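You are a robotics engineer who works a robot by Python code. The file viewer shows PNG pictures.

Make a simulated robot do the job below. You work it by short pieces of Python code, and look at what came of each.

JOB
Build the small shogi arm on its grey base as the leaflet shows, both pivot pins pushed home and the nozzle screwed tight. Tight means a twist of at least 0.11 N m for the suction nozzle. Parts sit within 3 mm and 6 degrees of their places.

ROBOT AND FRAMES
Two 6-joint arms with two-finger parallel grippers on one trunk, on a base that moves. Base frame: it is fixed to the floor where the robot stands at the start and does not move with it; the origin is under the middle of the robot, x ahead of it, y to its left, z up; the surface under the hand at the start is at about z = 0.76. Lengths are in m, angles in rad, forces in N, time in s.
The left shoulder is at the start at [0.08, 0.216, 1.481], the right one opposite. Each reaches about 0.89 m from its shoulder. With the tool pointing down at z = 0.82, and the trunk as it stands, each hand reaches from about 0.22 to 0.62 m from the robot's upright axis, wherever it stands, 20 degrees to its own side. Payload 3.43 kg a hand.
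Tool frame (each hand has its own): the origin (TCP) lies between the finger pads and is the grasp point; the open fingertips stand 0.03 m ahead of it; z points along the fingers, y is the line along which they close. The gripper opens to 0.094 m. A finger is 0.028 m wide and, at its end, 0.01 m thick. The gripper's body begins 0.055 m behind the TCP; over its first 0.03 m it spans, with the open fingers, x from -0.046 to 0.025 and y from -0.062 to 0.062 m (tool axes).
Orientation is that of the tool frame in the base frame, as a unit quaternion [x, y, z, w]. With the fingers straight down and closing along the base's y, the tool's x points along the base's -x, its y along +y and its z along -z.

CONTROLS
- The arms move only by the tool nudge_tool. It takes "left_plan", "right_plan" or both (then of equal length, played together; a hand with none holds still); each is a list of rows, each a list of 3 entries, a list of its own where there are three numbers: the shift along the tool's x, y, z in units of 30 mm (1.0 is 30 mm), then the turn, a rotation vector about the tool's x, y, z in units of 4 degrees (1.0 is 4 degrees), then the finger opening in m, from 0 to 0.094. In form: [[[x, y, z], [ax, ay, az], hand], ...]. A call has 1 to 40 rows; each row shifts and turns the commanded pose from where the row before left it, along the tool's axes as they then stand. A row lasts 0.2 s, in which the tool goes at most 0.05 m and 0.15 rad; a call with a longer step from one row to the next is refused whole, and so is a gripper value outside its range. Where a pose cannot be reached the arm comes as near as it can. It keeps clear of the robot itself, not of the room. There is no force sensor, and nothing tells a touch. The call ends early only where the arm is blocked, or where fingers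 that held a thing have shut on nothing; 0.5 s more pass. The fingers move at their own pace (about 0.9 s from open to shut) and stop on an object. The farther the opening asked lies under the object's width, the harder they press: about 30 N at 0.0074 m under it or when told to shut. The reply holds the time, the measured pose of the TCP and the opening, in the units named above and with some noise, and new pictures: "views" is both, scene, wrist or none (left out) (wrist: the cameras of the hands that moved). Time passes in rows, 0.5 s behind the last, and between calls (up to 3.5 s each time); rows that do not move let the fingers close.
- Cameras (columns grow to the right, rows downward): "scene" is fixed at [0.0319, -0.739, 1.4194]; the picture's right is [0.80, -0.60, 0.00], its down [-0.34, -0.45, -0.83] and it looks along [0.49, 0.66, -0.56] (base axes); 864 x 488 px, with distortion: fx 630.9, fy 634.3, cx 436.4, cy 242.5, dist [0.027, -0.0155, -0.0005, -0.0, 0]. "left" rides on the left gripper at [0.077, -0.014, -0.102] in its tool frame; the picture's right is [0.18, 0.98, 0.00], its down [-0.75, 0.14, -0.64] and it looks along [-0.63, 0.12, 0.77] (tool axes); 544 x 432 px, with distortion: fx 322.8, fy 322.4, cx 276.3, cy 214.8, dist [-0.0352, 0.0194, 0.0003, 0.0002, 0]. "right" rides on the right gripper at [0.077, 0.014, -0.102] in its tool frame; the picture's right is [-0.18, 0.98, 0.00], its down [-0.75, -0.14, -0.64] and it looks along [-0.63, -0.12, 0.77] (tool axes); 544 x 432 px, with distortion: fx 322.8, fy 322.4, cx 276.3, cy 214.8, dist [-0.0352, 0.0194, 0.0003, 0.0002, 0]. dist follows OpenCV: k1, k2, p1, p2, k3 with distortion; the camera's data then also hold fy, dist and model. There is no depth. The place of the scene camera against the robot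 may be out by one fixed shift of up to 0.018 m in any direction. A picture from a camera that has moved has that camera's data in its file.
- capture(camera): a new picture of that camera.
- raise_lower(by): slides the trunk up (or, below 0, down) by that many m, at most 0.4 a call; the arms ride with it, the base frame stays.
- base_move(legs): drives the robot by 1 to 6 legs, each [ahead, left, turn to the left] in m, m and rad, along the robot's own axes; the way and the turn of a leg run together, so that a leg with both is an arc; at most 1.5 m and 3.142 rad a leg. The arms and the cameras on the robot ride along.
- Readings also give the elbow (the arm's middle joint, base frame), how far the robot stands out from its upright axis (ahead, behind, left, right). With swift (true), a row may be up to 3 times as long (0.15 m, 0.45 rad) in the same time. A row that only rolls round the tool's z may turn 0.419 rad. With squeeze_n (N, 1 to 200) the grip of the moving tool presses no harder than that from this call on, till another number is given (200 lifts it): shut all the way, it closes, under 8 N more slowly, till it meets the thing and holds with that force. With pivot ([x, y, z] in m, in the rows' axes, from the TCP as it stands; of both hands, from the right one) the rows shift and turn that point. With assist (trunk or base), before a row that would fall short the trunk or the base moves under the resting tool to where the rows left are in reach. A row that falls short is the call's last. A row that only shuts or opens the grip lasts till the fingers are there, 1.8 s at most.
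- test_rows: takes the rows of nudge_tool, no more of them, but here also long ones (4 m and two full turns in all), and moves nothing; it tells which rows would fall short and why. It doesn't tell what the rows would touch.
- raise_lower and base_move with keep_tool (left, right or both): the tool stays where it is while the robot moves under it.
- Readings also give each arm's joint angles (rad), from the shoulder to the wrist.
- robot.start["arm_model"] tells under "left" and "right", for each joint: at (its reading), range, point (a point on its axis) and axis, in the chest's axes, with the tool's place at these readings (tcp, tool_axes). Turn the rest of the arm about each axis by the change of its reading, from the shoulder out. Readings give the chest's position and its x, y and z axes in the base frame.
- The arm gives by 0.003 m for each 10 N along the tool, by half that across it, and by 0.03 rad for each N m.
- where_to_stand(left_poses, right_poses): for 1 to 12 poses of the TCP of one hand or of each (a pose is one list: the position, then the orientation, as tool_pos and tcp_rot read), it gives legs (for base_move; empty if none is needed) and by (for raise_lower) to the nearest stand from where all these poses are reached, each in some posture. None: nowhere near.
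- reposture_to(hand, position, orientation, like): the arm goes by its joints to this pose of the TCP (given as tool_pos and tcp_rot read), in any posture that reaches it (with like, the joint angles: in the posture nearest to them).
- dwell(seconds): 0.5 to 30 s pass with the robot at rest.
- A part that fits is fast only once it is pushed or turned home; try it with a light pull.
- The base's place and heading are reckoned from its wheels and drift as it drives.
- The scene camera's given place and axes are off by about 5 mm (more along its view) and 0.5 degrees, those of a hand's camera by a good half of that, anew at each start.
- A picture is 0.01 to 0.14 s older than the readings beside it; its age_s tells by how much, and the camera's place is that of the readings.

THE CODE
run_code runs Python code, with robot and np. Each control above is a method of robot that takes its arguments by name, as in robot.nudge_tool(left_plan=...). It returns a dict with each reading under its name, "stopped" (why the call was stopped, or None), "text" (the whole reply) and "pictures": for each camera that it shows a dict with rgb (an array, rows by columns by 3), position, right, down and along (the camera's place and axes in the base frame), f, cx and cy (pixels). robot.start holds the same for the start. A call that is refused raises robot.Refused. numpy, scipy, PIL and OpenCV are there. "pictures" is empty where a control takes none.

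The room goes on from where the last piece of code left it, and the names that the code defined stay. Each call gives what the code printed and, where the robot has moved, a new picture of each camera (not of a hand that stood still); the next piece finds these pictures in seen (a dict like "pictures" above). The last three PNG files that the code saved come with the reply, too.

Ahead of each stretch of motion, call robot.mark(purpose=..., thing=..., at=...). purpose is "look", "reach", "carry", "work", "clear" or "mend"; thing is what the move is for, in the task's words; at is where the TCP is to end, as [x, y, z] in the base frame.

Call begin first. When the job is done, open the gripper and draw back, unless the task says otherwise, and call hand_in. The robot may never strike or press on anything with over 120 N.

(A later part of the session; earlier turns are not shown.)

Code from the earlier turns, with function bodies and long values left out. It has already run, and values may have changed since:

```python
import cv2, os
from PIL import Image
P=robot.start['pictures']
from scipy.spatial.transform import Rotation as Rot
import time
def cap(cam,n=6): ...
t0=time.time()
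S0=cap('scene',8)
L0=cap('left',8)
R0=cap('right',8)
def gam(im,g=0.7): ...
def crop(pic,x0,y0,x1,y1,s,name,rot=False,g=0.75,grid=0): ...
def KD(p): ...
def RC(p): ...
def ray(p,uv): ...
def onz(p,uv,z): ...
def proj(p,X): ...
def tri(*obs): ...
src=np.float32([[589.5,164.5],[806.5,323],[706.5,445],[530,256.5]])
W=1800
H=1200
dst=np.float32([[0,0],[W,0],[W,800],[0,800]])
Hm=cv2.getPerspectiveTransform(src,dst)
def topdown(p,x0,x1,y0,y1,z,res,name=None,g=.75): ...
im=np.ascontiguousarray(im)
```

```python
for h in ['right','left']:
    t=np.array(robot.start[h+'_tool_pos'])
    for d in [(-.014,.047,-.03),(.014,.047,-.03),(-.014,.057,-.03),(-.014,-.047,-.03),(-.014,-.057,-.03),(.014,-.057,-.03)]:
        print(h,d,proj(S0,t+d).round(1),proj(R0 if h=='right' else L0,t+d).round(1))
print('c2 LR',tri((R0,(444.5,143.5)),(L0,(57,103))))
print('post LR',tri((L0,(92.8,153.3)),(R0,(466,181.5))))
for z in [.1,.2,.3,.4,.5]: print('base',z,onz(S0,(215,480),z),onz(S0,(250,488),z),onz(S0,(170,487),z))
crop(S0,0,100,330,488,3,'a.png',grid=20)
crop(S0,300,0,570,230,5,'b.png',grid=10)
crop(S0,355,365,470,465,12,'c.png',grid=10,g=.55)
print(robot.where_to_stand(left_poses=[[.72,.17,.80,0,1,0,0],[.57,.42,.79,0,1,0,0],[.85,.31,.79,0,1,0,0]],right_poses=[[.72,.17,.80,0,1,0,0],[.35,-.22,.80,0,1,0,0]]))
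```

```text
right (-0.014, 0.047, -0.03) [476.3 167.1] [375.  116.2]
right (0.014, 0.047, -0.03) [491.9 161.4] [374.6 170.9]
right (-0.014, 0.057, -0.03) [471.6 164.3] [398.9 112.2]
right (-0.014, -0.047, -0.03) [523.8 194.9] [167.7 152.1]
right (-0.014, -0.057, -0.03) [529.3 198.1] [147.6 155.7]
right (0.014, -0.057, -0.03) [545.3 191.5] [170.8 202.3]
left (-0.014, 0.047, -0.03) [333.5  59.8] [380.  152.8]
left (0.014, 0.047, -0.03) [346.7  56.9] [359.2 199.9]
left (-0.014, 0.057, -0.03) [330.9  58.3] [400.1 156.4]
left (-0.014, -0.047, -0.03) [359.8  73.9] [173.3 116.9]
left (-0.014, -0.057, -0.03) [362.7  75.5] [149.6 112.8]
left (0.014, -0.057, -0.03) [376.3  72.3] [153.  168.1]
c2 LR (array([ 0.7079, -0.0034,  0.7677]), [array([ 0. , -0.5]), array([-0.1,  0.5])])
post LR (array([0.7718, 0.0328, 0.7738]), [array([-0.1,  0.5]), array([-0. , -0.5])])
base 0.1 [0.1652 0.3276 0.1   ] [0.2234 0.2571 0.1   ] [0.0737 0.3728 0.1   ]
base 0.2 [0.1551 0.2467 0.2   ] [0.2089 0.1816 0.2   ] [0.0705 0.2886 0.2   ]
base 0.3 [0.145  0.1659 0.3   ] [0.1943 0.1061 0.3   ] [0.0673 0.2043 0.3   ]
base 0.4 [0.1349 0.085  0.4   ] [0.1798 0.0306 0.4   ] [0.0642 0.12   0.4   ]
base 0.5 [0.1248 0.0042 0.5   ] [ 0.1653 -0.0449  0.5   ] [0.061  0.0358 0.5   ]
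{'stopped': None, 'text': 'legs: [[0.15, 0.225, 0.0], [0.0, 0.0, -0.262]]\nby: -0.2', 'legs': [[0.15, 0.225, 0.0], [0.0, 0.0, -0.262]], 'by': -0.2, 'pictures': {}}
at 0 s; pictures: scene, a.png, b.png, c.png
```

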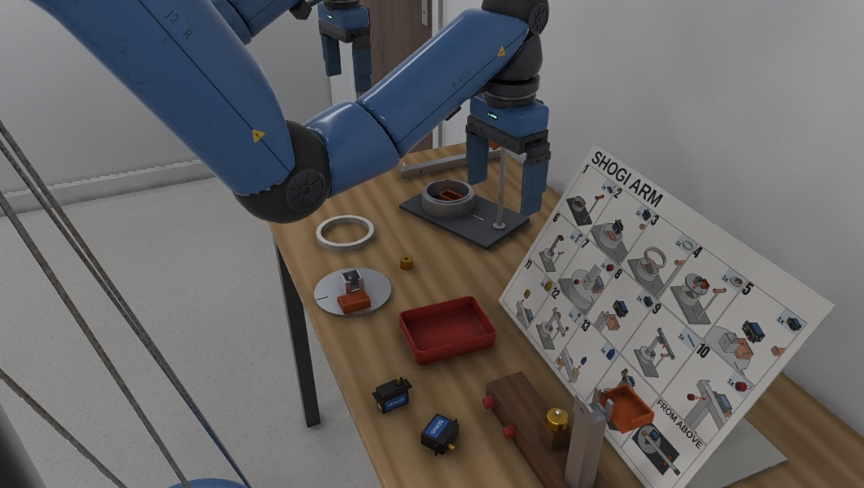

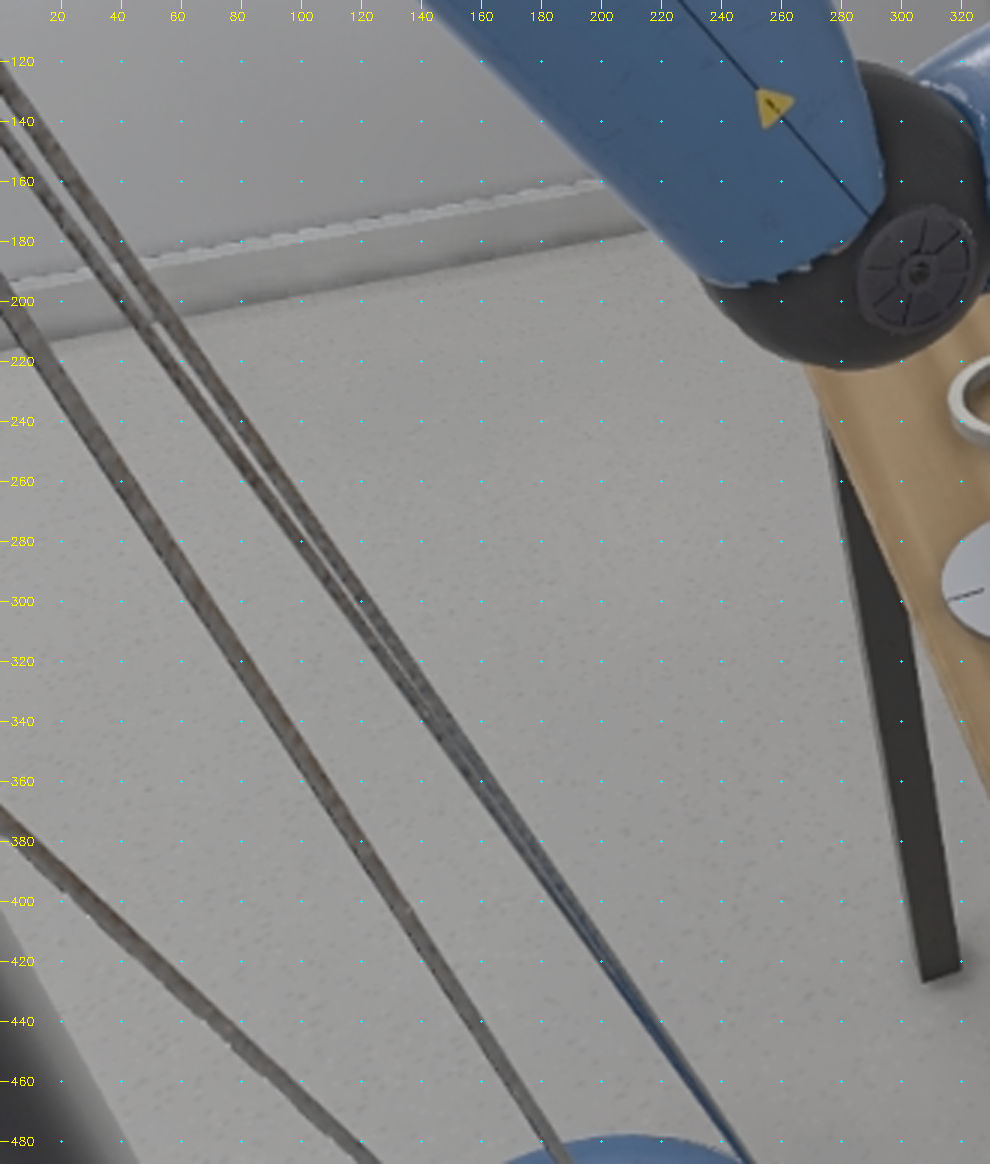

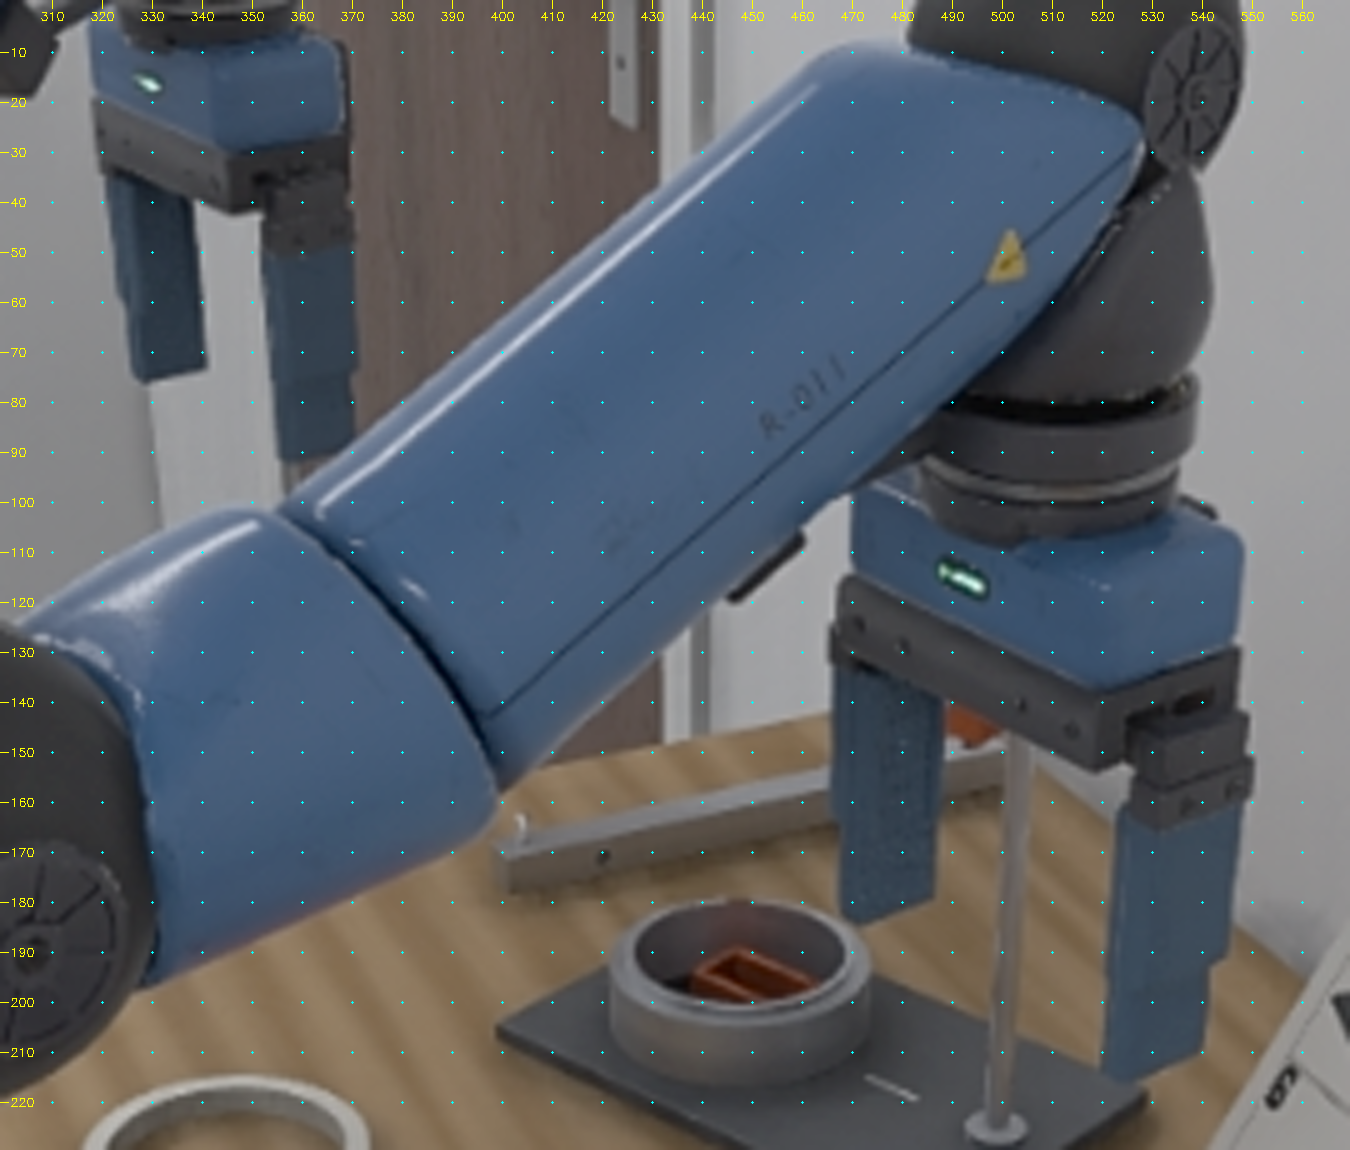

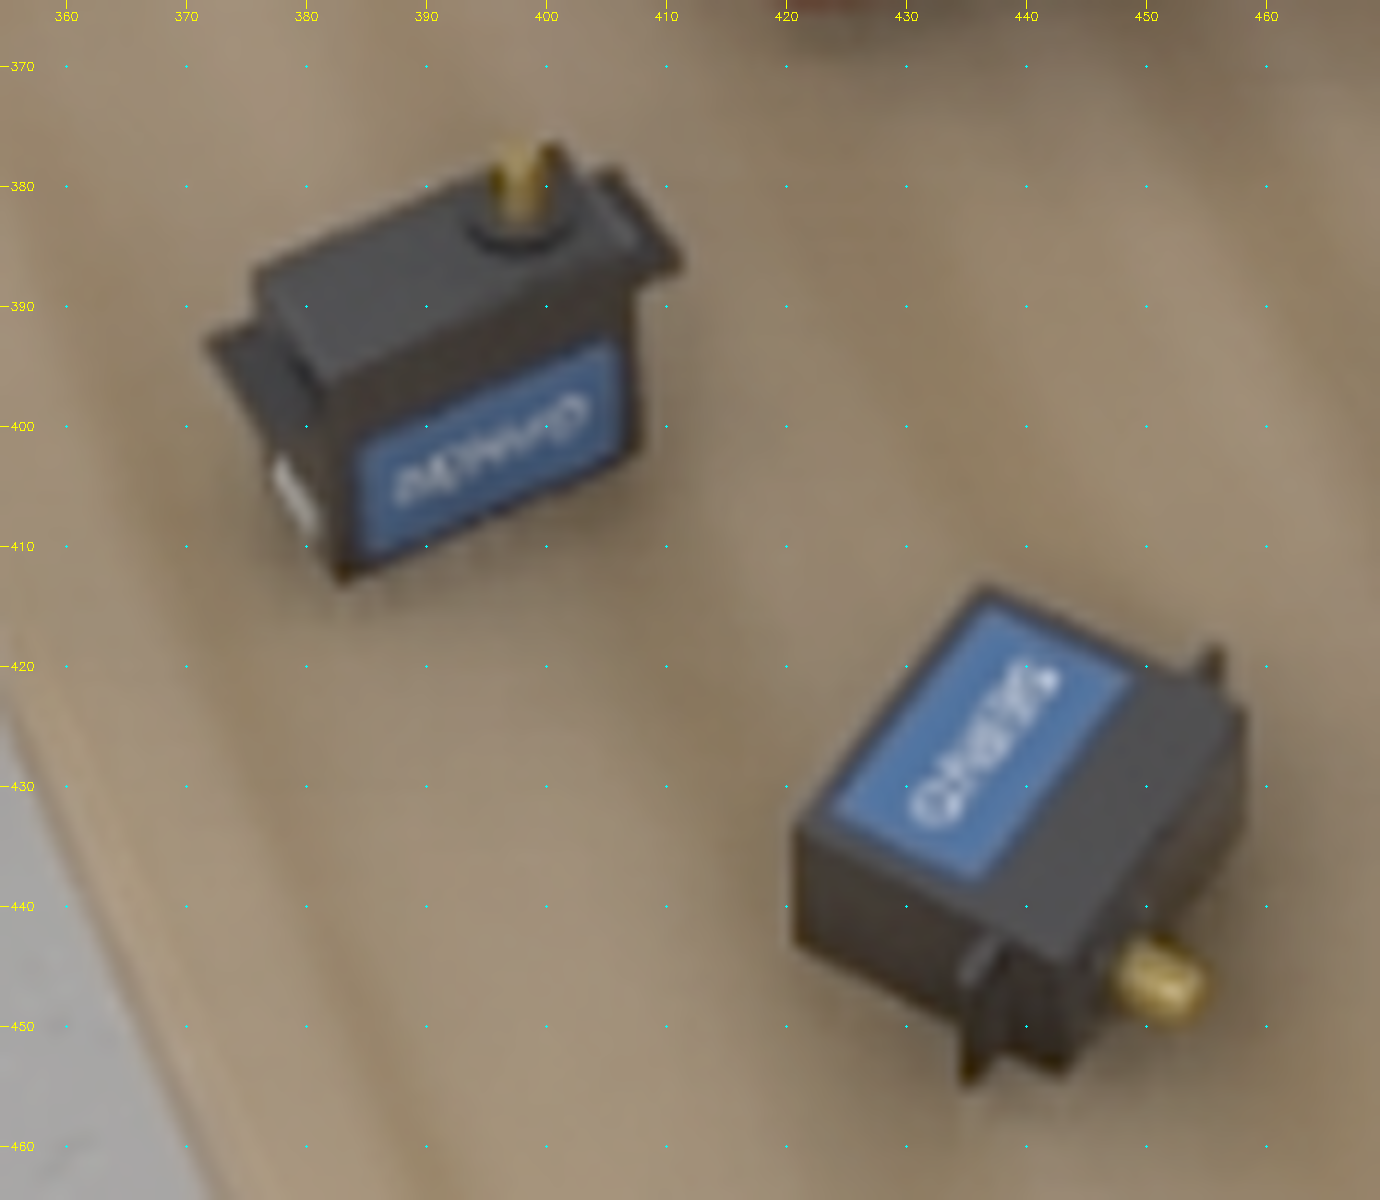

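```python
for i in range(4):
    r=robot.capture(camera='left'); p=r['pictures']['left']; print(r.keys(),p['position'],p['right'],p['along'])
AM=robot.start['arm_model']
def fk(h,q,full=False):
    m=AM[h]; T=np.eye(4); pts=[]
    for i in range(7):
        a=np.array(m['axis'][i]); p=np.array(m['point'][i])
        pts.append(T[:3,:3]@p+T[:3,3])
        if np.linalg.norm(a)<.5: continue
        R=Rot.from_rotvec(a/np.linalg.norm(a)*(q[i]-m['at'][i])).as_matrix()
        M=np.eye(4);M[:3,:3]=R;M[:3,3]=p-R@p;T=T@M
    pos=T[:3,:3]@m['tcp']+T[:3,3]; R=T[:3,:3]@np.array(m['tool_axes']).T
    return (pos,R,pts) if full else (pos,R)
crop(R0,110,100,450,300,5,'a.png',grid=10,g=.55)
crop(L0,110,100,450,300,5,'b.png',grid=10,g=.65)
d=ray(S0,(45,488));d2=ray(S0,(0,405));print(d,d2)
print(robot.test_rows(right_plan=[[[6,0,5],[0,0,0],.06]])['text'])
```

```text
dict_keys(['stopped', 'text', 'taken', 'pictures']) [0.5065 0.2442 1.1709] [-0.1853  0.9827 -0.0002] [ 0.6314  0.1189 -0.7662]
dict_keys(['stopped', 'text', 'taken', 'pictures']) [0.5065 0.2442 1.1709] [-0.1853  0.9827 -0.0002] [ 0.6314  0.1189 -0.7662]
dict_keys(['stopped', 'text', 'taken', 'pictures']) [0.5065 0.2442 1.1709] [-0.1853  0.9827 -0.0002] [ 0.6314  0.1189 -0.7662]
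dict_keys(['stopped', 'text', 'taken', 'pictures']) [0.5065 0.2442 1.1709] [-0.1853  0.9827 -0.0002] [ 0.6314  0.1189 -0.7662]
[-0.1045  0.694  -0.7124] [-0.1147  0.7732 -0.6237]
every row is in reach
at 0 s; pictures: scene, a.png, b.png
```

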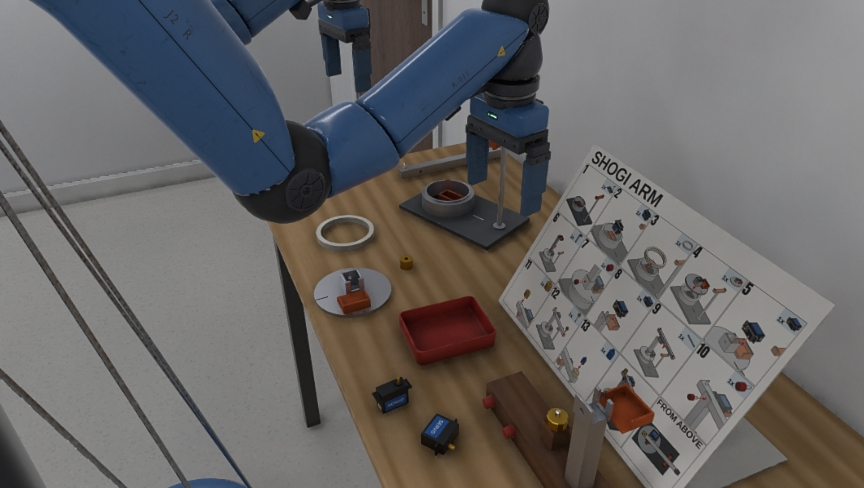

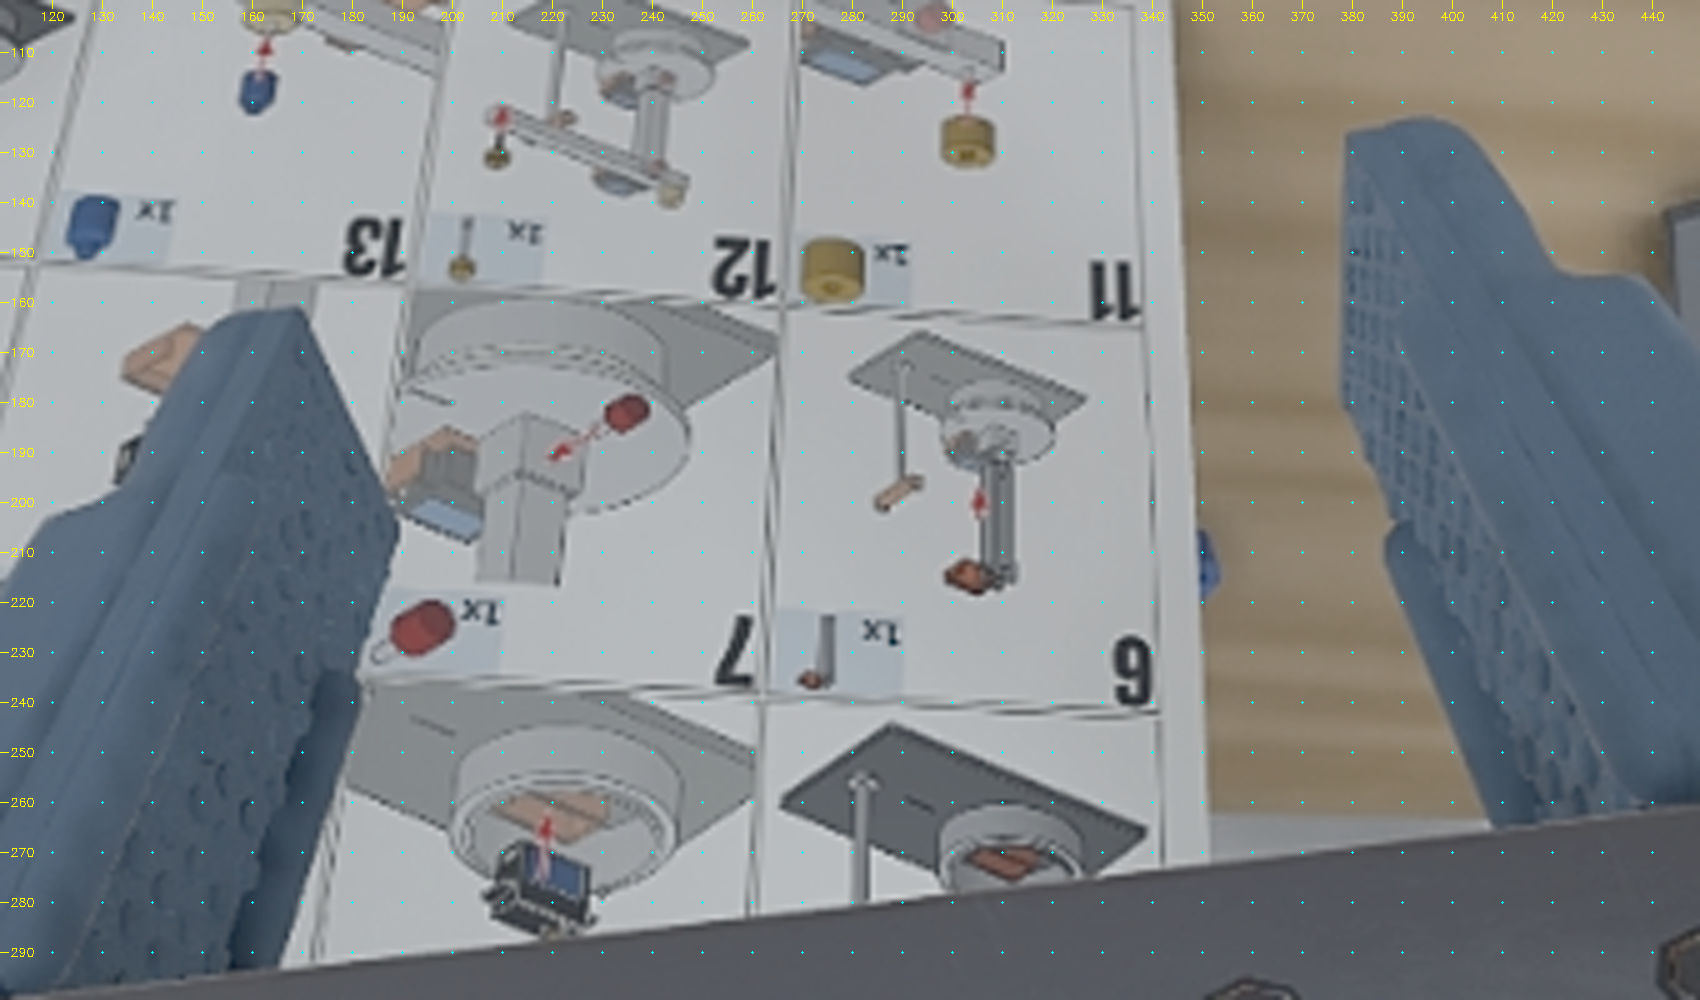

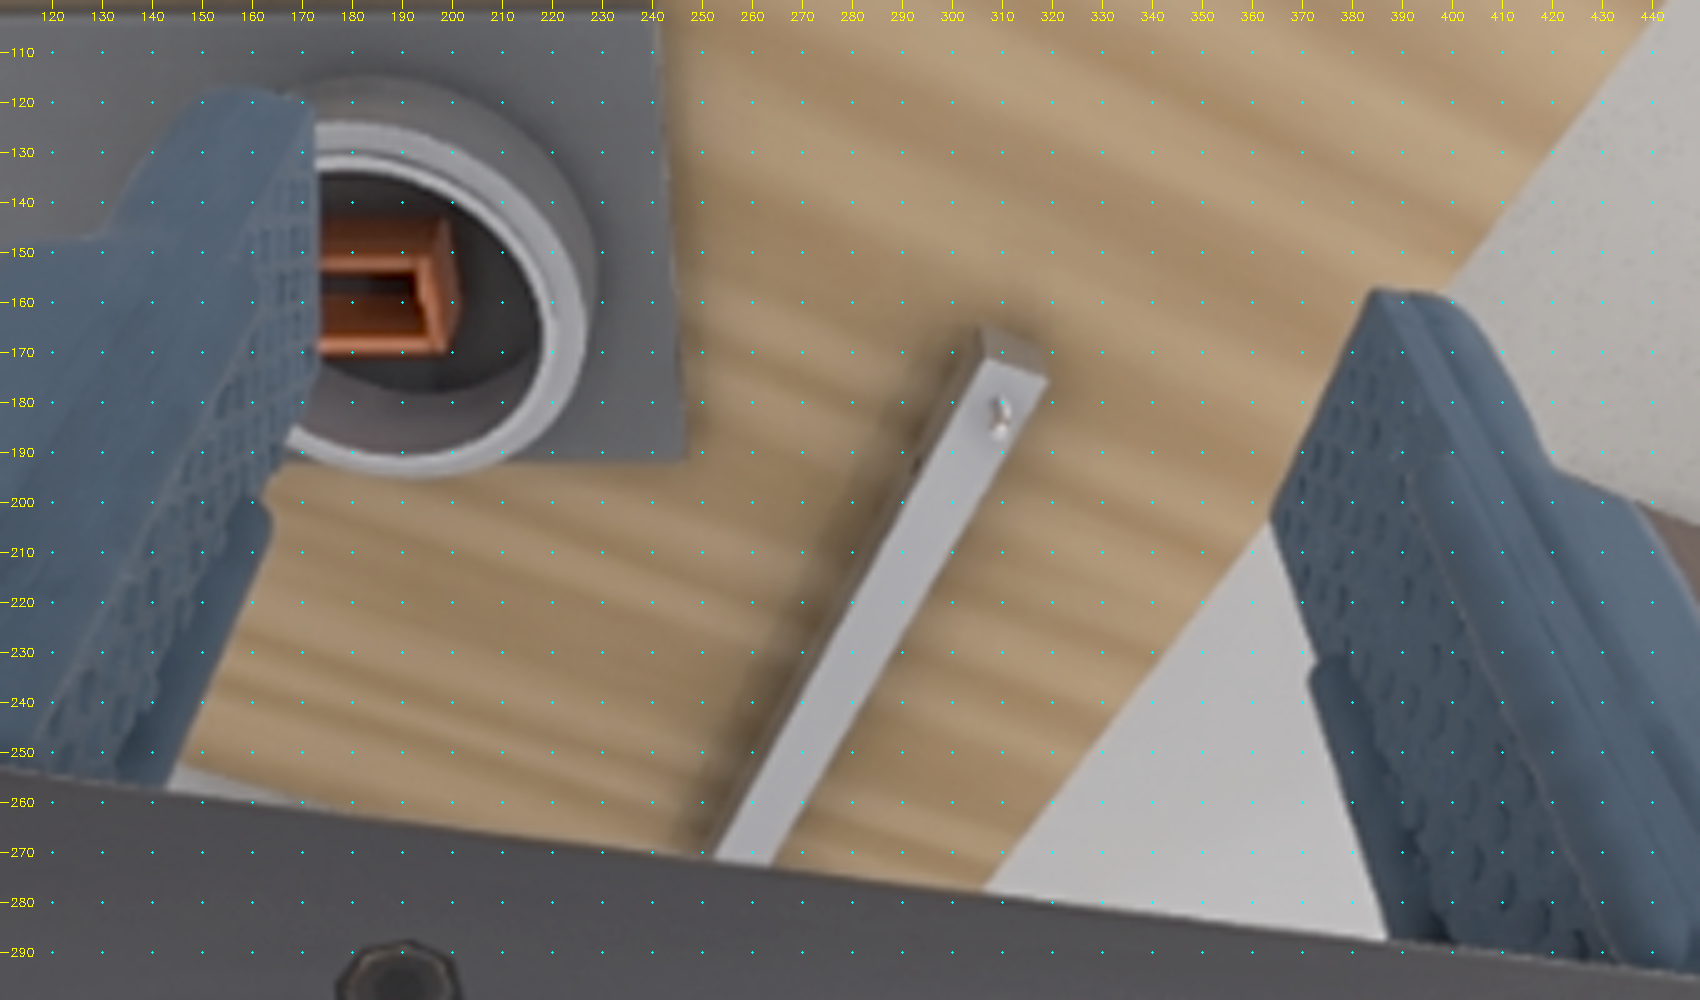

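```python
from scipy.optimize import least_squares
# nominal mounts (camera in tool frame), from start data
def T_(R,p):
    T=np.eye(4);T[:3,:3]=R;T[:3,3]=p;return T
def camT(p): return T_(RC(p),p['position'])
MN={}
for h,p in [('left',L0),('right',R0)]:
    ch=T_(np.array(robot.start['chest axes']).T,robot.start['chest position'])
    Tt=ch@T_(np.array(AM[h]['tool_axes']).T,AM[h]['tcp'])
    MN[h]=np.linalg.inv(Tt)@camT(p); print(h,MN[h])
crop(S0,490,135,620,315,7,'a.png',grid=10)
crop(S0,660,280,850,488,6,'b.png',grid=10)
crop(S0,470,360,670,488,8,'c.png',grid=10,g=.6)
```

```text
left [[ 0.1852 -0.753  -0.6315  0.0768]
 [ 0.9827  0.1421  0.1188 -0.0136]
 [ 0.0003 -0.6425  0.7663 -0.1016]
 [ 0.      0.      0.      1.    ]]
right [[-0.1835 -0.7524 -0.6327  0.0779]
 [ 0.983  -0.1409 -0.1176  0.0149]
 [-0.0006 -0.6435  0.7654 -0.1008]
 [ 0.      0.      0.      1.    ]]
at 0 s; pictures: a.png, b.png, c.png
```

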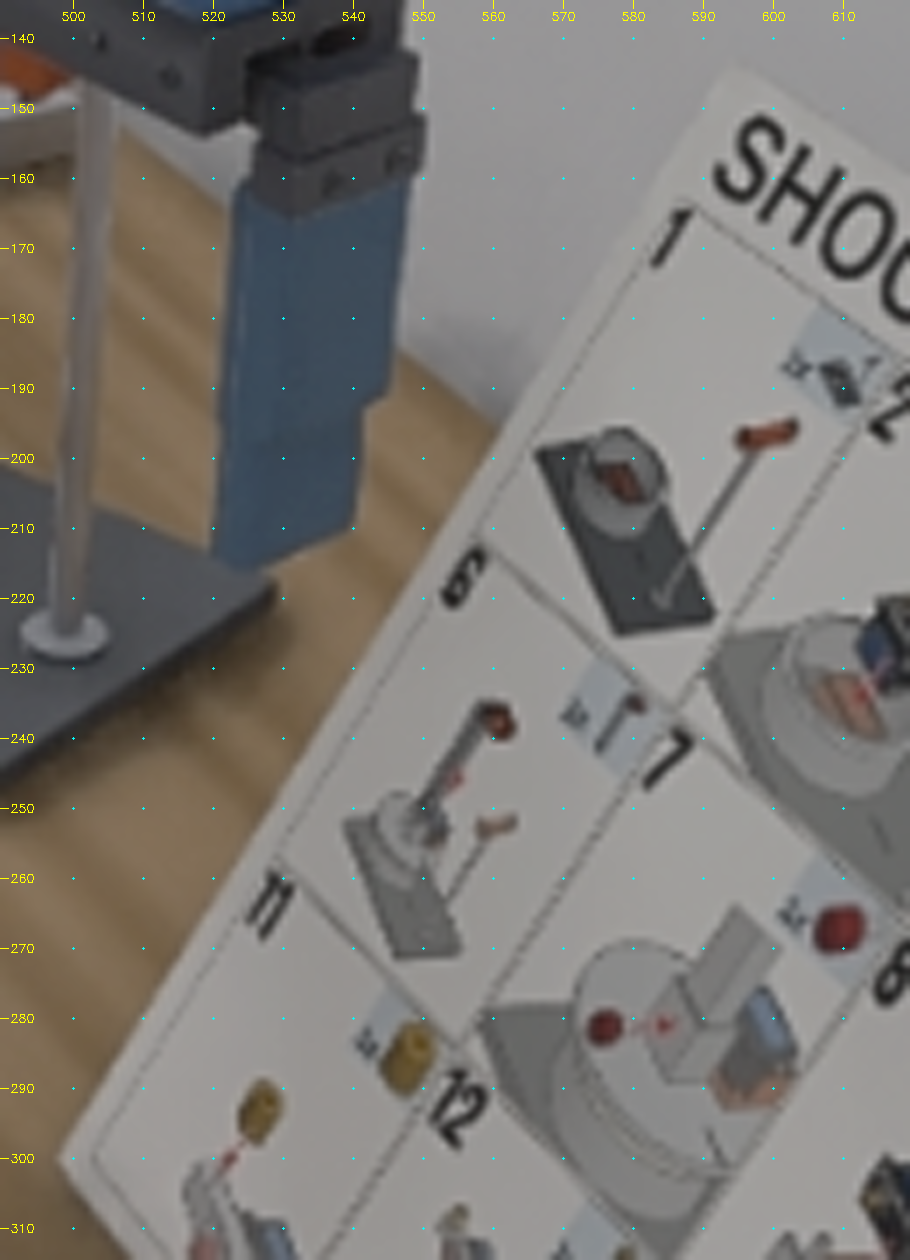

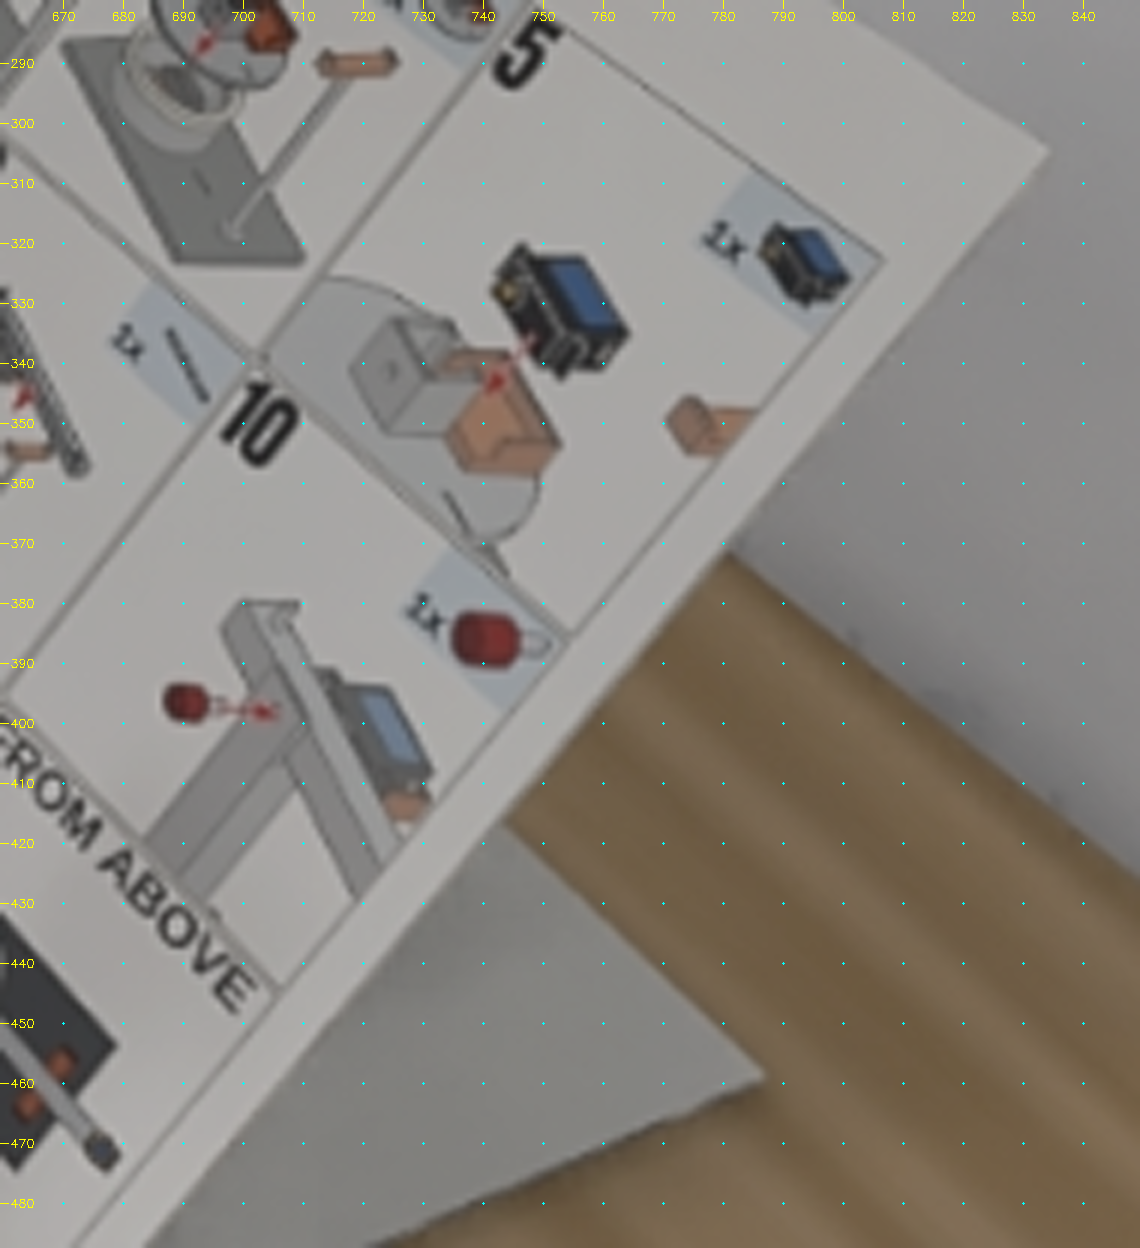

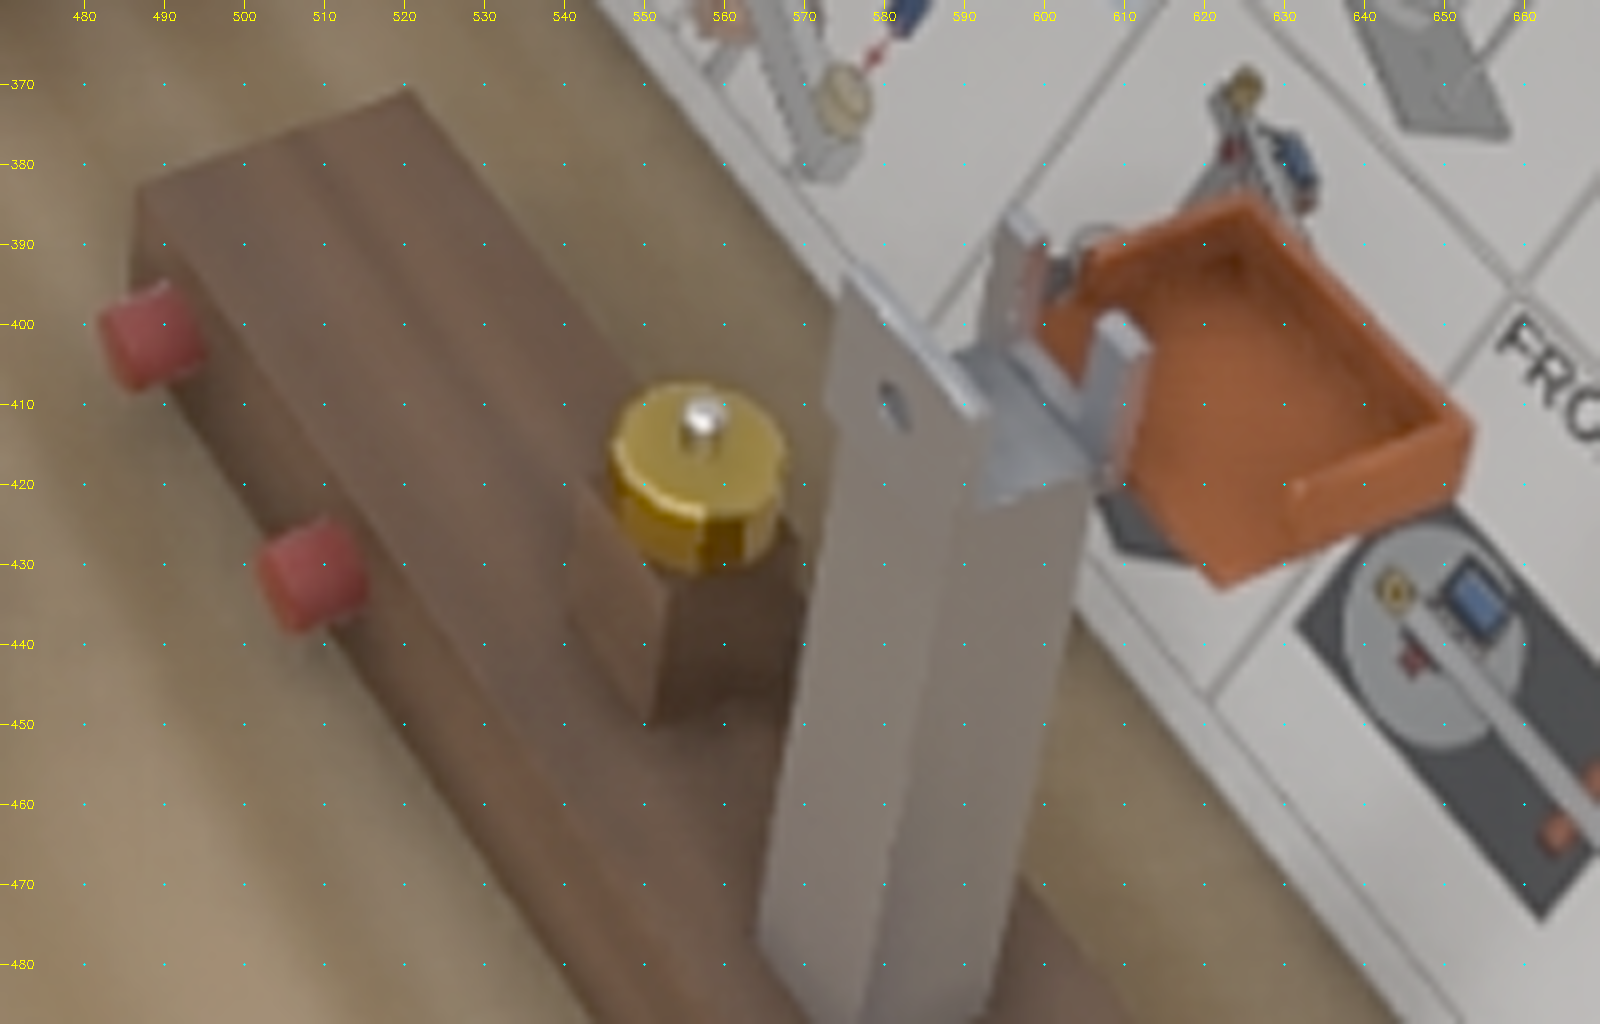

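```python
def mk(right,down,along,pos):
    M=np.array([right,down,along]).T;u,s,vt=np.linalg.svd(M);return T_(u@vt,pos)
MN={'left':mk([.1844,.9829,0],[-.7527,.1413,-.643],[-.632,.1185,.7659],[.077,-.0144,-.102]),
    'right':mk([-.1844,.9829,0],[-.7527,-.1413,-.643],[-.632,-.1185,.7659],[.077,.0144,-.102])}
def dT(v): return T_(Rot.from_rotvec(v[3:6]).as_matrix(),v[:3])
def withT(p,T):
    q=dict(p);q['position']=T[:3,3].copy();q['right']=T[:3,0];q['down']=T[:3,1];q['along']=T[:3,2];return q
inv=np.linalg.inv
def ap(T,X): return np.asarray(X,float)@T[:3,:3].T+T[:3,3]
obs={'c1':{'S':(399,205),'L':(240.5,101.5)},'c2':{'S':(486,246.5),'L':(57,103),'R':(444.5,143.5)},
 'post':{'S':(498.8,224.7),'L':(92.8,153.3),'R':(466,181.5)},'peg':{'S':(403.5,163),'L':(309.3,186)},'cw':{'S':(406,258),'R':(523.5,7)},
 'lf0':{'S':(498,300),'R':(343.7,96.5)},'lf1':{'S':(576,281.4),'R':(235,182.2)},'lf2':{'S':(609.4,267.2),'R':(194,225.2)},'lf3':{'S':(548,285.6),'R':(276.2,153.6)},
 'lf4':{'S':(566,199.3),'R':(339,266)},'lf5':{'S':(690.4,396.6),'R':(2,169)},'lf6':{'S':(643.9,433.2),'R':(40.5,109)},'lf7':{'S':(583,360.3),'R':(161,117.7)},
 'tube':{'S':(557.4,410.7),'R':(6,6)},'blk':{'S':(520.7,370.7),'R':(176,34)},'mk0':{'S':(472.7,214.7),'R':(515,166.3)},'mk1':{'S':(483,219.3),'R':(494.7,172)},
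 'fa0':{'S':(401.3,171),'L':(306.7,171)}}
pics={'S':S0,'L':L0,'R':R0};names=list(obs)
X0=np.array([tri(*[(pics[k],np.array(uv)) for k,uv in obs[n].items()])[0] for n in names])
TL0=camT(L0)@inv(MN['left']);TR0=camT(R0)@inv(MN['right'])
tipsR=[((1,1),(378.8,126.2)),((-1,1),(377.5,180)),((1,-1),(169.8,161.3)),((-1,-1),(189.3,205.5))]
tipsL=[((1,1),(384.2,157)),((-1,1),(363.2,203)),((1,-1),(172.5,120)),((-1,-1),(173.3,172))]
def res(v):
    c={'S':withT(S0,camT(S0)@dT(v[:6])),'L':withT(L0,camT(L0)@dT(v[6:12])),'R':withT(R0,camT(R0)@dT(v[12:18]))}
    X=v[18:].reshape(-1,3);r=[]
    for i,n in enumerate(names):
        for k,uv in obs[n].items(): r+=list((proj(c[k],X[i])-uv)/.6)
    for k,T,tp in [('R',TR0,tipsR),('L',TL0,tipsL)]:
        for (a,b),uv in tp: r+=list((proj(c[k],ap(T,[.014*a,.047*b,.03]))-uv)/1.5)
    for T,x,uv in [(TR0,(.014,.047,.03),(471.5,184.5)),(TR0,(-.014,.047,.03),(486.7,179)),(TR0,(.014,-.047,.03),(519.7,213.5)),(TR0,(-.014,-.057,.03),(540.3,210)),(TL0,(.014,.047,.03),(328.5,76)),(TL0,(-.014,.047,.03),(341,73))]:
        r+=list((proj(c['S'],ap(T,x))-uv)/1.)
    r+=list(v[:3]/.012)+list(v[3:6]/.008)+list(v[6:9]/.003)+list(v[9:12]/.005)+list(v[12:15]/.003)+list(v[15:18]/.005)
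    return np.array(r)
s=least_squares(res,np.r_[np.zeros(18),X0.ravel()],x_scale=.01,loss='soft_l1')
v=s.x;print(v[:18].reshape(3,6),np.sqrt(np.mean(s.fun**2)));print(s.fun.round(1))
for n,x in zip(names,v[18:].reshape(-1,3)):print(n,x)
CAL={'scene':v[:6].copy(),'left':v[6:12].copy(),'right':v[12:18].copy()}
def cor(p,cam): return withT(p,camT(p)@dT(CAL[cam]))
S=cor(S0,'scene');L=cor(L0,'left');R=cor(R0,'right')
# leaflet plane
Xl=np.array([x for n,x in zip(names,v[18:].reshape(-1,3)) if n.startswith('lf')]);c=Xl.mean(0);nrm=np.linalg.svd(Xl-c)[2][2]
def onplane(p,uv,c,n):
    d=ray(p,uv);return p['position']+d*(((c-p['position'])@n)/(d@n))[...,None]
print('leaflet',nrm,onplane(S,[(498,300),(594,143.5),(834.5,304.5),(683,488)],c,nrm))
for n,uv,z in [('ring',(345,230),.772),('tt',(352,290),.766),('servoUp',(392,386),.797),('servoLy',(440,428),.78),('pin1',(488,402),.785),('pin2',(508,432),.785),('col',(592,405),.93),('tray',(447,335),.76),('edge',(268,222),.76),('edge',(382,488),.76),('leg',(313,424),0),('foot',(787,459),.76),('far',(780,371),.76),('far',(546,184),.76)]:
    print(n,onz(S,uv,z))
print('servoL',onz(L,(413,58),.78),'nozzle',onz(R,(353,213),.77),'ledge',onz(L,[(519,0),(306,277)],.76),'rest',onz(L,(5,240),.97))
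```

```text
[[-0.0004 -0.0177 -0.0012  0.0087  0.0063  0.0081]
 [-0.     -0.0016  0.0024  0.0022 -0.0009  0.0001]
 [-0.0002 -0.0041  0.0001 -0.0016  0.004  -0.0015]] 0.42846711731622833
[-0.3  0.2 -0.1  0.2  0.2  0.2  0.  -0.3  0.2  0.4 -0.3  0.1 -0.   0.1 -0.1  0.1  1.1 -0.6  0.2 -0.6  0.2  0.1  0.1 -0.1 -0.2  0.1 -0.1  0.1  0.  -0.   0.
 -0.  -0.2  0.2 -0.   0.2 -0.1  0.  -0.   0.1  0.1 -0.2 -0.  -0.1 -0.2  0.2 -0.   0.3 -0.   0.  -0.   0.   0.1 -0.1  0.  -0.1 -0.1  0.  -0.   0.1  0.7 -0.2
  0.1 -0.4  0.2 -0.   0.  -0.1 -0.   0.  -0.   0.  -0.6  0.3 -0.2  0.4 -0.6 -0.4 -0.4 -0.4 -0.1 -0.5  1.   1.1 -0.1 -0.9 -0.5  0.3  0.2 -0.4  0.3  1.8  0.
  0.4  0.3 -0.1 -0.7 -0.3  0.1 -0.5 -0.3 -0.2  0.3 -0.2 -0.  -1.5 -0.1  1.1  0.8  1.  -0.  -0.5  0.8  0.4 -0.2  0.  -0.1 -1.4  0.  -0.3  0.8 -0.3]
c1 [0.6623 0.2271 0.7662]
c2 [ 0.705  -0.0019  0.7674]
post [0.7683 0.0341 0.7737]
peg [0.7537 0.3378 0.7925]
cw [0.557  0.0488 0.7762]
lf0 [ 0.6208 -0.1296  0.7624]
lf1 [ 0.6497 -0.2617  0.8681]
lf2 [ 0.6644 -0.3036  0.9113]
lf3 [ 0.6419 -0.2162  0.8361]
lf4 [ 0.7172 -0.1677  0.9407]
lf5 [ 0.5901 -0.4954  0.8669]
lf6 [ 0.5572 -0.4686  0.8007]
lf7 [ 0.5912 -0.3385  0.8032]
tube [ 0.4648 -0.4041  0.8461]
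blk [ 0.5156 -0.2935  0.793 ]
mk0 [0.7571 0.0995 0.7694]
mk1 [0.7625 0.0742 0.7688]
fa0 [0.7398 0.3313 0.7781]
leaflet [ 0.8396 -0.2134 -0.4996] [[ 0.6206 -0.1301  0.7629]
 [ 0.7649 -0.1683  1.0218]
 [ 0.662  -0.5745  1.0222]
 [ 0.5345 -0.5418  0.794 ]]
ring [0.5197 0.2038 0.772 ]
tt [0.437  0.0395 0.766 ]
servoUp [ 0.3534 -0.2109  0.797 ]
servoLy [ 0.3708 -0.2954  0.78  ]
pin1 [ 0.446  -0.3034  0.785 ]
pin2 [ 0.4336 -0.3564  0.785 ]
col [ 0.438  -0.4672  0.93  ]
tray [ 0.5008 -0.1438  0.76  ]
edge [0.42   0.3412 0.76  ]
edge [ 0.2698 -0.3112  0.76  ]
leg [0.4884 0.4564 0.    ]
foot [ 0.7013 -0.5855  0.76  ]
far [ 0.8416 -0.5003  0.76  ]
far [0.9807 0.1126 0.76  ]
servoL [0.5711 0.4121 0.78  ] nozzle [ 0.8011 -0.1254  0.77  ] ledge [[0.4993 0.5062 0.76  ]
 [0.9875 0.3936 0.76  ]] rest [0.7411 0.0478 0.97  ]
at 0 s; pictures: none, as the robot has not moved
```

```python
def Rz(a): return Rot.from_euler('z',a,degrees=True).as_matrix()
def Ry(a): return Rot.from_euler('y',a,degrees=True).as_matrix()
def Rx(a): return Rot.from_euler('x',a,degrees=True).as_matrix()
def F(x,y,z,yaw): return T_(Rz(yaw),[x,y,z])
# servo: local x toward the shaft end
def rs(v):
    Lg,W,H=v[:3];zt=.759
    A=F(v[3],v[4],zt,v[5]);B=F(v[6],v[7],zt,v[8]);C=F(v[9],v[10],zt,v[11]);r=[]
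    for x,uv in [((-Lg/2,W/2,H),(375.5,387)),((Lg/2,W/2,H),(401,376.3)),((-Lg/2,-W/2,H),(381.7,396.3)),((-Lg/2,-W/2,0),(383,413.3)),((Lg/2,-W/2,0),(408.3,402))]: r+=list(proj(S,ap(A,x))-uv)
    # lying: frame as in the assembly (x away from shaft end, shaft points to -y)
    for x,uv in [((Lg/2,H/2,W),(436.5,413)),((Lg/2,-H/2,W),(458.5,423.5)),((-Lg/2,-H/2,W),(443,445)),((-Lg/2,H/2,W),(420.5,433.5)),((-Lg/2,H/2,0),(420.5,443.3)),((-Lg/2,-H/2,0),(443.3,454.3))]: r+=list(proj(S,ap(B,x))-uv)
    for x,uv in [((Lg/2,H/2,W),(410,83.3)),((-Lg/2,H/2,W),(438.3,56.3)),((Lg/2,-H/2,W),(392.3,61.3)),((-Lg/2,-H/2,W),(420,35))]: r+=list(proj(L,ap(C,x))-uv)
    return r
s=least_squares(rs,[.04,.02,.037,.353,-.21,-10,.37,-.295,20,.57,.41,-30],x_scale=[.01]*5+[10,.01,.01,10,.01,.01,10]);print(s.x,np.round(s.fun,1))

def tool(x,y,z,cam,tilt=0,roll=0):
    """cam: azimuth (deg) of the tool x axis (camera side); tilt>0 swings the fingers away from the camera side"""
    R=Rz(cam)@np.diag([1.,-1,-1])@Ry(-tilt)@Rx(roll)
    return T_(R,[x,y,z])
ST={'r':robot.start}
def meas(h,r=None):
    r=r or ST['r'];return T_(Rot.from_quat(r[h+'_tcp_rot']).as_matrix(),r[h+'_tool_pos'])
def chest(r=None):
    r=r or ST['r'];return T_(np.array(r['chest axes']).T,r['chest position'])
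IDX=[0,1,3,4,5,6]
def ik(h,T,q0=None,ch=None):
    ch=chest() if ch is None else ch;Tl=inv(ch)@T
    q0=np.array(ST['r'][h+'_joint angles'] if q0 is None else q0,float)
    rg=np.array(AM[h]['range'])[IDX]
    def f(x):
        q=np.zeros(7);q[IDX]=x;p,R=fk(h,q)
        return np.r_[p-Tl[:3,3],.2*Rot.from_matrix(R@Tl[:3,:3].T).as_rotvec()]
    s=least_squares(f,np.clip(q0[IDX],rg[:,0]+1e-4,rg[:,1]-1e-4),bounds=(rg[:,0],rg[:,1]),max_nfev=40)
    q=np.zeros(7);q[IDX]=s.x;return q,np.linalg.norm(s.fun)
from scipy.ndimage import gaussian_filter1d
from scipy.spatial.transform import Slerp
def path(Ts,v=.035,w=.12,n=None,blend=.025,ease=True):
    """poses per row along a rounded polyline"""
    P=np.array([T[:3,3] for T in Ts]);Rs=Rot.from_matrix([T[:3,:3] for T in Ts])
    d=np.array([max(np.linalg.norm(P[i+1]-P[i])/v,(Rs[i+1]*Rs[i].inv()).magnitude()/w,1e-3) for i in range(len(Ts)-1)])
    t=np.r_[0,np.cumsum(d)];tt=np.linspace(0,t[-1],400)
    X=np.array([np.interp(tt,t,P[:,k]) for k in range(3)]).T
    if len(Ts)>2 and blend>0:
        sg=min(blend/v/2/(t[-1]/399),90);Xe=np.r_[2*X[0]-X[:0:-1],X,2*X[-1]-X[-2::-1]]
        X=gaussian_filter1d(Xe,sg,axis=0)[399:799]
    if n is None: n=int(np.ceil(t[-1]+(2 if ease else 0)))
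    u=np.ones(n)
    if ease: u=np.minimum(1,np.minimum(np.arange(1,n+1),np.arange(n,0,-1))/3.)
    u=np.clip(np.cumsum(u)/u.sum()*t[-1],0,t[-1]);sl=Slerp(t,Rs)
    return [T_(sl(a).as_matrix(),[np.interp(a,tt,X[:,k]) for k in range(3)]) for a in u]
CMD={'left':tool(.5835,.2581,1.0688,180),'right':tool(.5485,-.2005,1.0506,180)}
GR={'left':.094,'right':.094}
def rows(h,Ps,g=None):
    T=CMD[h];out=[]
    if g is None: g=GR[h]
    gs=[g]*len(Ps) if np.isscalar(g) else g
    for Q,gi in zip(Ps,gs):
        D=inv(T)@Q;out.append([[float(a) for a in D[:3,3]/.03],[float(a) for a in Rot.from_matrix(D[:3,:3]).as_rotvec(degrees=True)/4],float(gi)]);T=Q
    return out
LOG=[]
def desc(T):
    R=T[:3,:3];return '%s az %.2f zdir %s'%(T[:3,3].round(4),np.degrees(np.arctan2(R[0,1],-R[1,1])),R[:,2].round(4))
def run(left=None,right=None,gl=None,gr=None,test=False,**kw):
    a={};pl={'left':(left,gl),'right':(right,gr)}
    for h,(Ps,g) in pl.items():
        if Ps is not None: a[h+'_plan']=rows(h,Ps,g)
    if test: print(robot.test_rows(**a)['text']);return
    r=robot.nudge_tool(**a,**kw);ST['r']=r
    for h,(Ps,g) in pl.items():
        if Ps is not None:
            CMD[h]=Ps[-1].copy();GR[h]=a[h+'_plan'][-1][2];M=meas(h)
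            print(h,'rows',len(Ps),desc(M),'err mm',((M[:3,3]-CMD[h][:3,3])*1e3).round(1),'rot',Rot.from_matrix(M[:3,:3]@CMD[h][:3,:3].T).as_rotvec(degrees=True).round(2),'w',r[h+'_width'],'q',r[h+'_joint angles'])
    print('t',r['t'],'chest',r['chest position'],'stopped',r['stopped'])
    if r['stopped']: print(r['text'])
    LOG.append((r,{h:CMD[h].copy() for h in CMD}));return r
def chk(h,Ps,ch=None,step=3):
    q=None;ch=chest() if ch is None else ch
    for i in list(range(0,len(Ps)-1,step))+[len(Ps)-1]:
        q,e=ik(h,Ps[i],q,ch);print(i,Ps[i][:3,3].round(3),q[IDX].round(2),'e %.4f'%e,'elbow',ap(ch,fk(h,q,True)[2][3]).round(2))
print(CMD['left'],meas('left'))
```

```text
[  0.0384   0.0188   0.0343   0.3548  -0.2073  -6.7213   0.3709  -0.2944  21.3404   0.5725   0.4159 -29.8599] [ 0.3 -0.1 -0.3 -0.   0.2 -0.4  0.2  0.2 -0.4  0.4 -0.4  0.3 -0.1  0.5  0.3 -0.3  0.  -0.2  0.3 -0.3 -0.1  0.1 -0.4 -0.5 -0.   0.1 -0.4  1.3  0.8 -0.8]
[[-1.      0.      0.      0.5835]
 [ 0.      1.      0.      0.2581]
 [ 0.      0.     -1.      1.0688]
 [ 0.      0.      0.      1.    ]] [[-1.      0.      0.      0.584 ]
 [ 0.      1.      0.      0.2581]
 [ 0.      0.     -1.      1.0682]
 [ 0.      0.      0.      1.    ]]
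at 0 s; pictures: none, as the robot has not moved
```

```python
crop(S0,415,172,490,225,20,'a.png',grid=5,g=.6)
crop(L0,160,105,250,200,14,'b.png',grid=5,g=.6)
crop(S0,595,195,665,255,20,'c.png',grid=0,g=.5)
print(tri((S,np.array((447,189.))),(L,np.array((198.5,170)))),tri((S,np.array((438,194.5))),(L,np.array((195.5,151)))))
```

```text
(array([0.756 , 0.1831, 0.7924]), [array([ 0.1, -0.1]), array([ 0.1, -0.3])]) (array([0.7283, 0.178 , 0.791 ]), [array([ 0.1, -0.1]), array([ 0.1, -0.2])])
at 0 s; pictures: a.png, b.png, c.png
```

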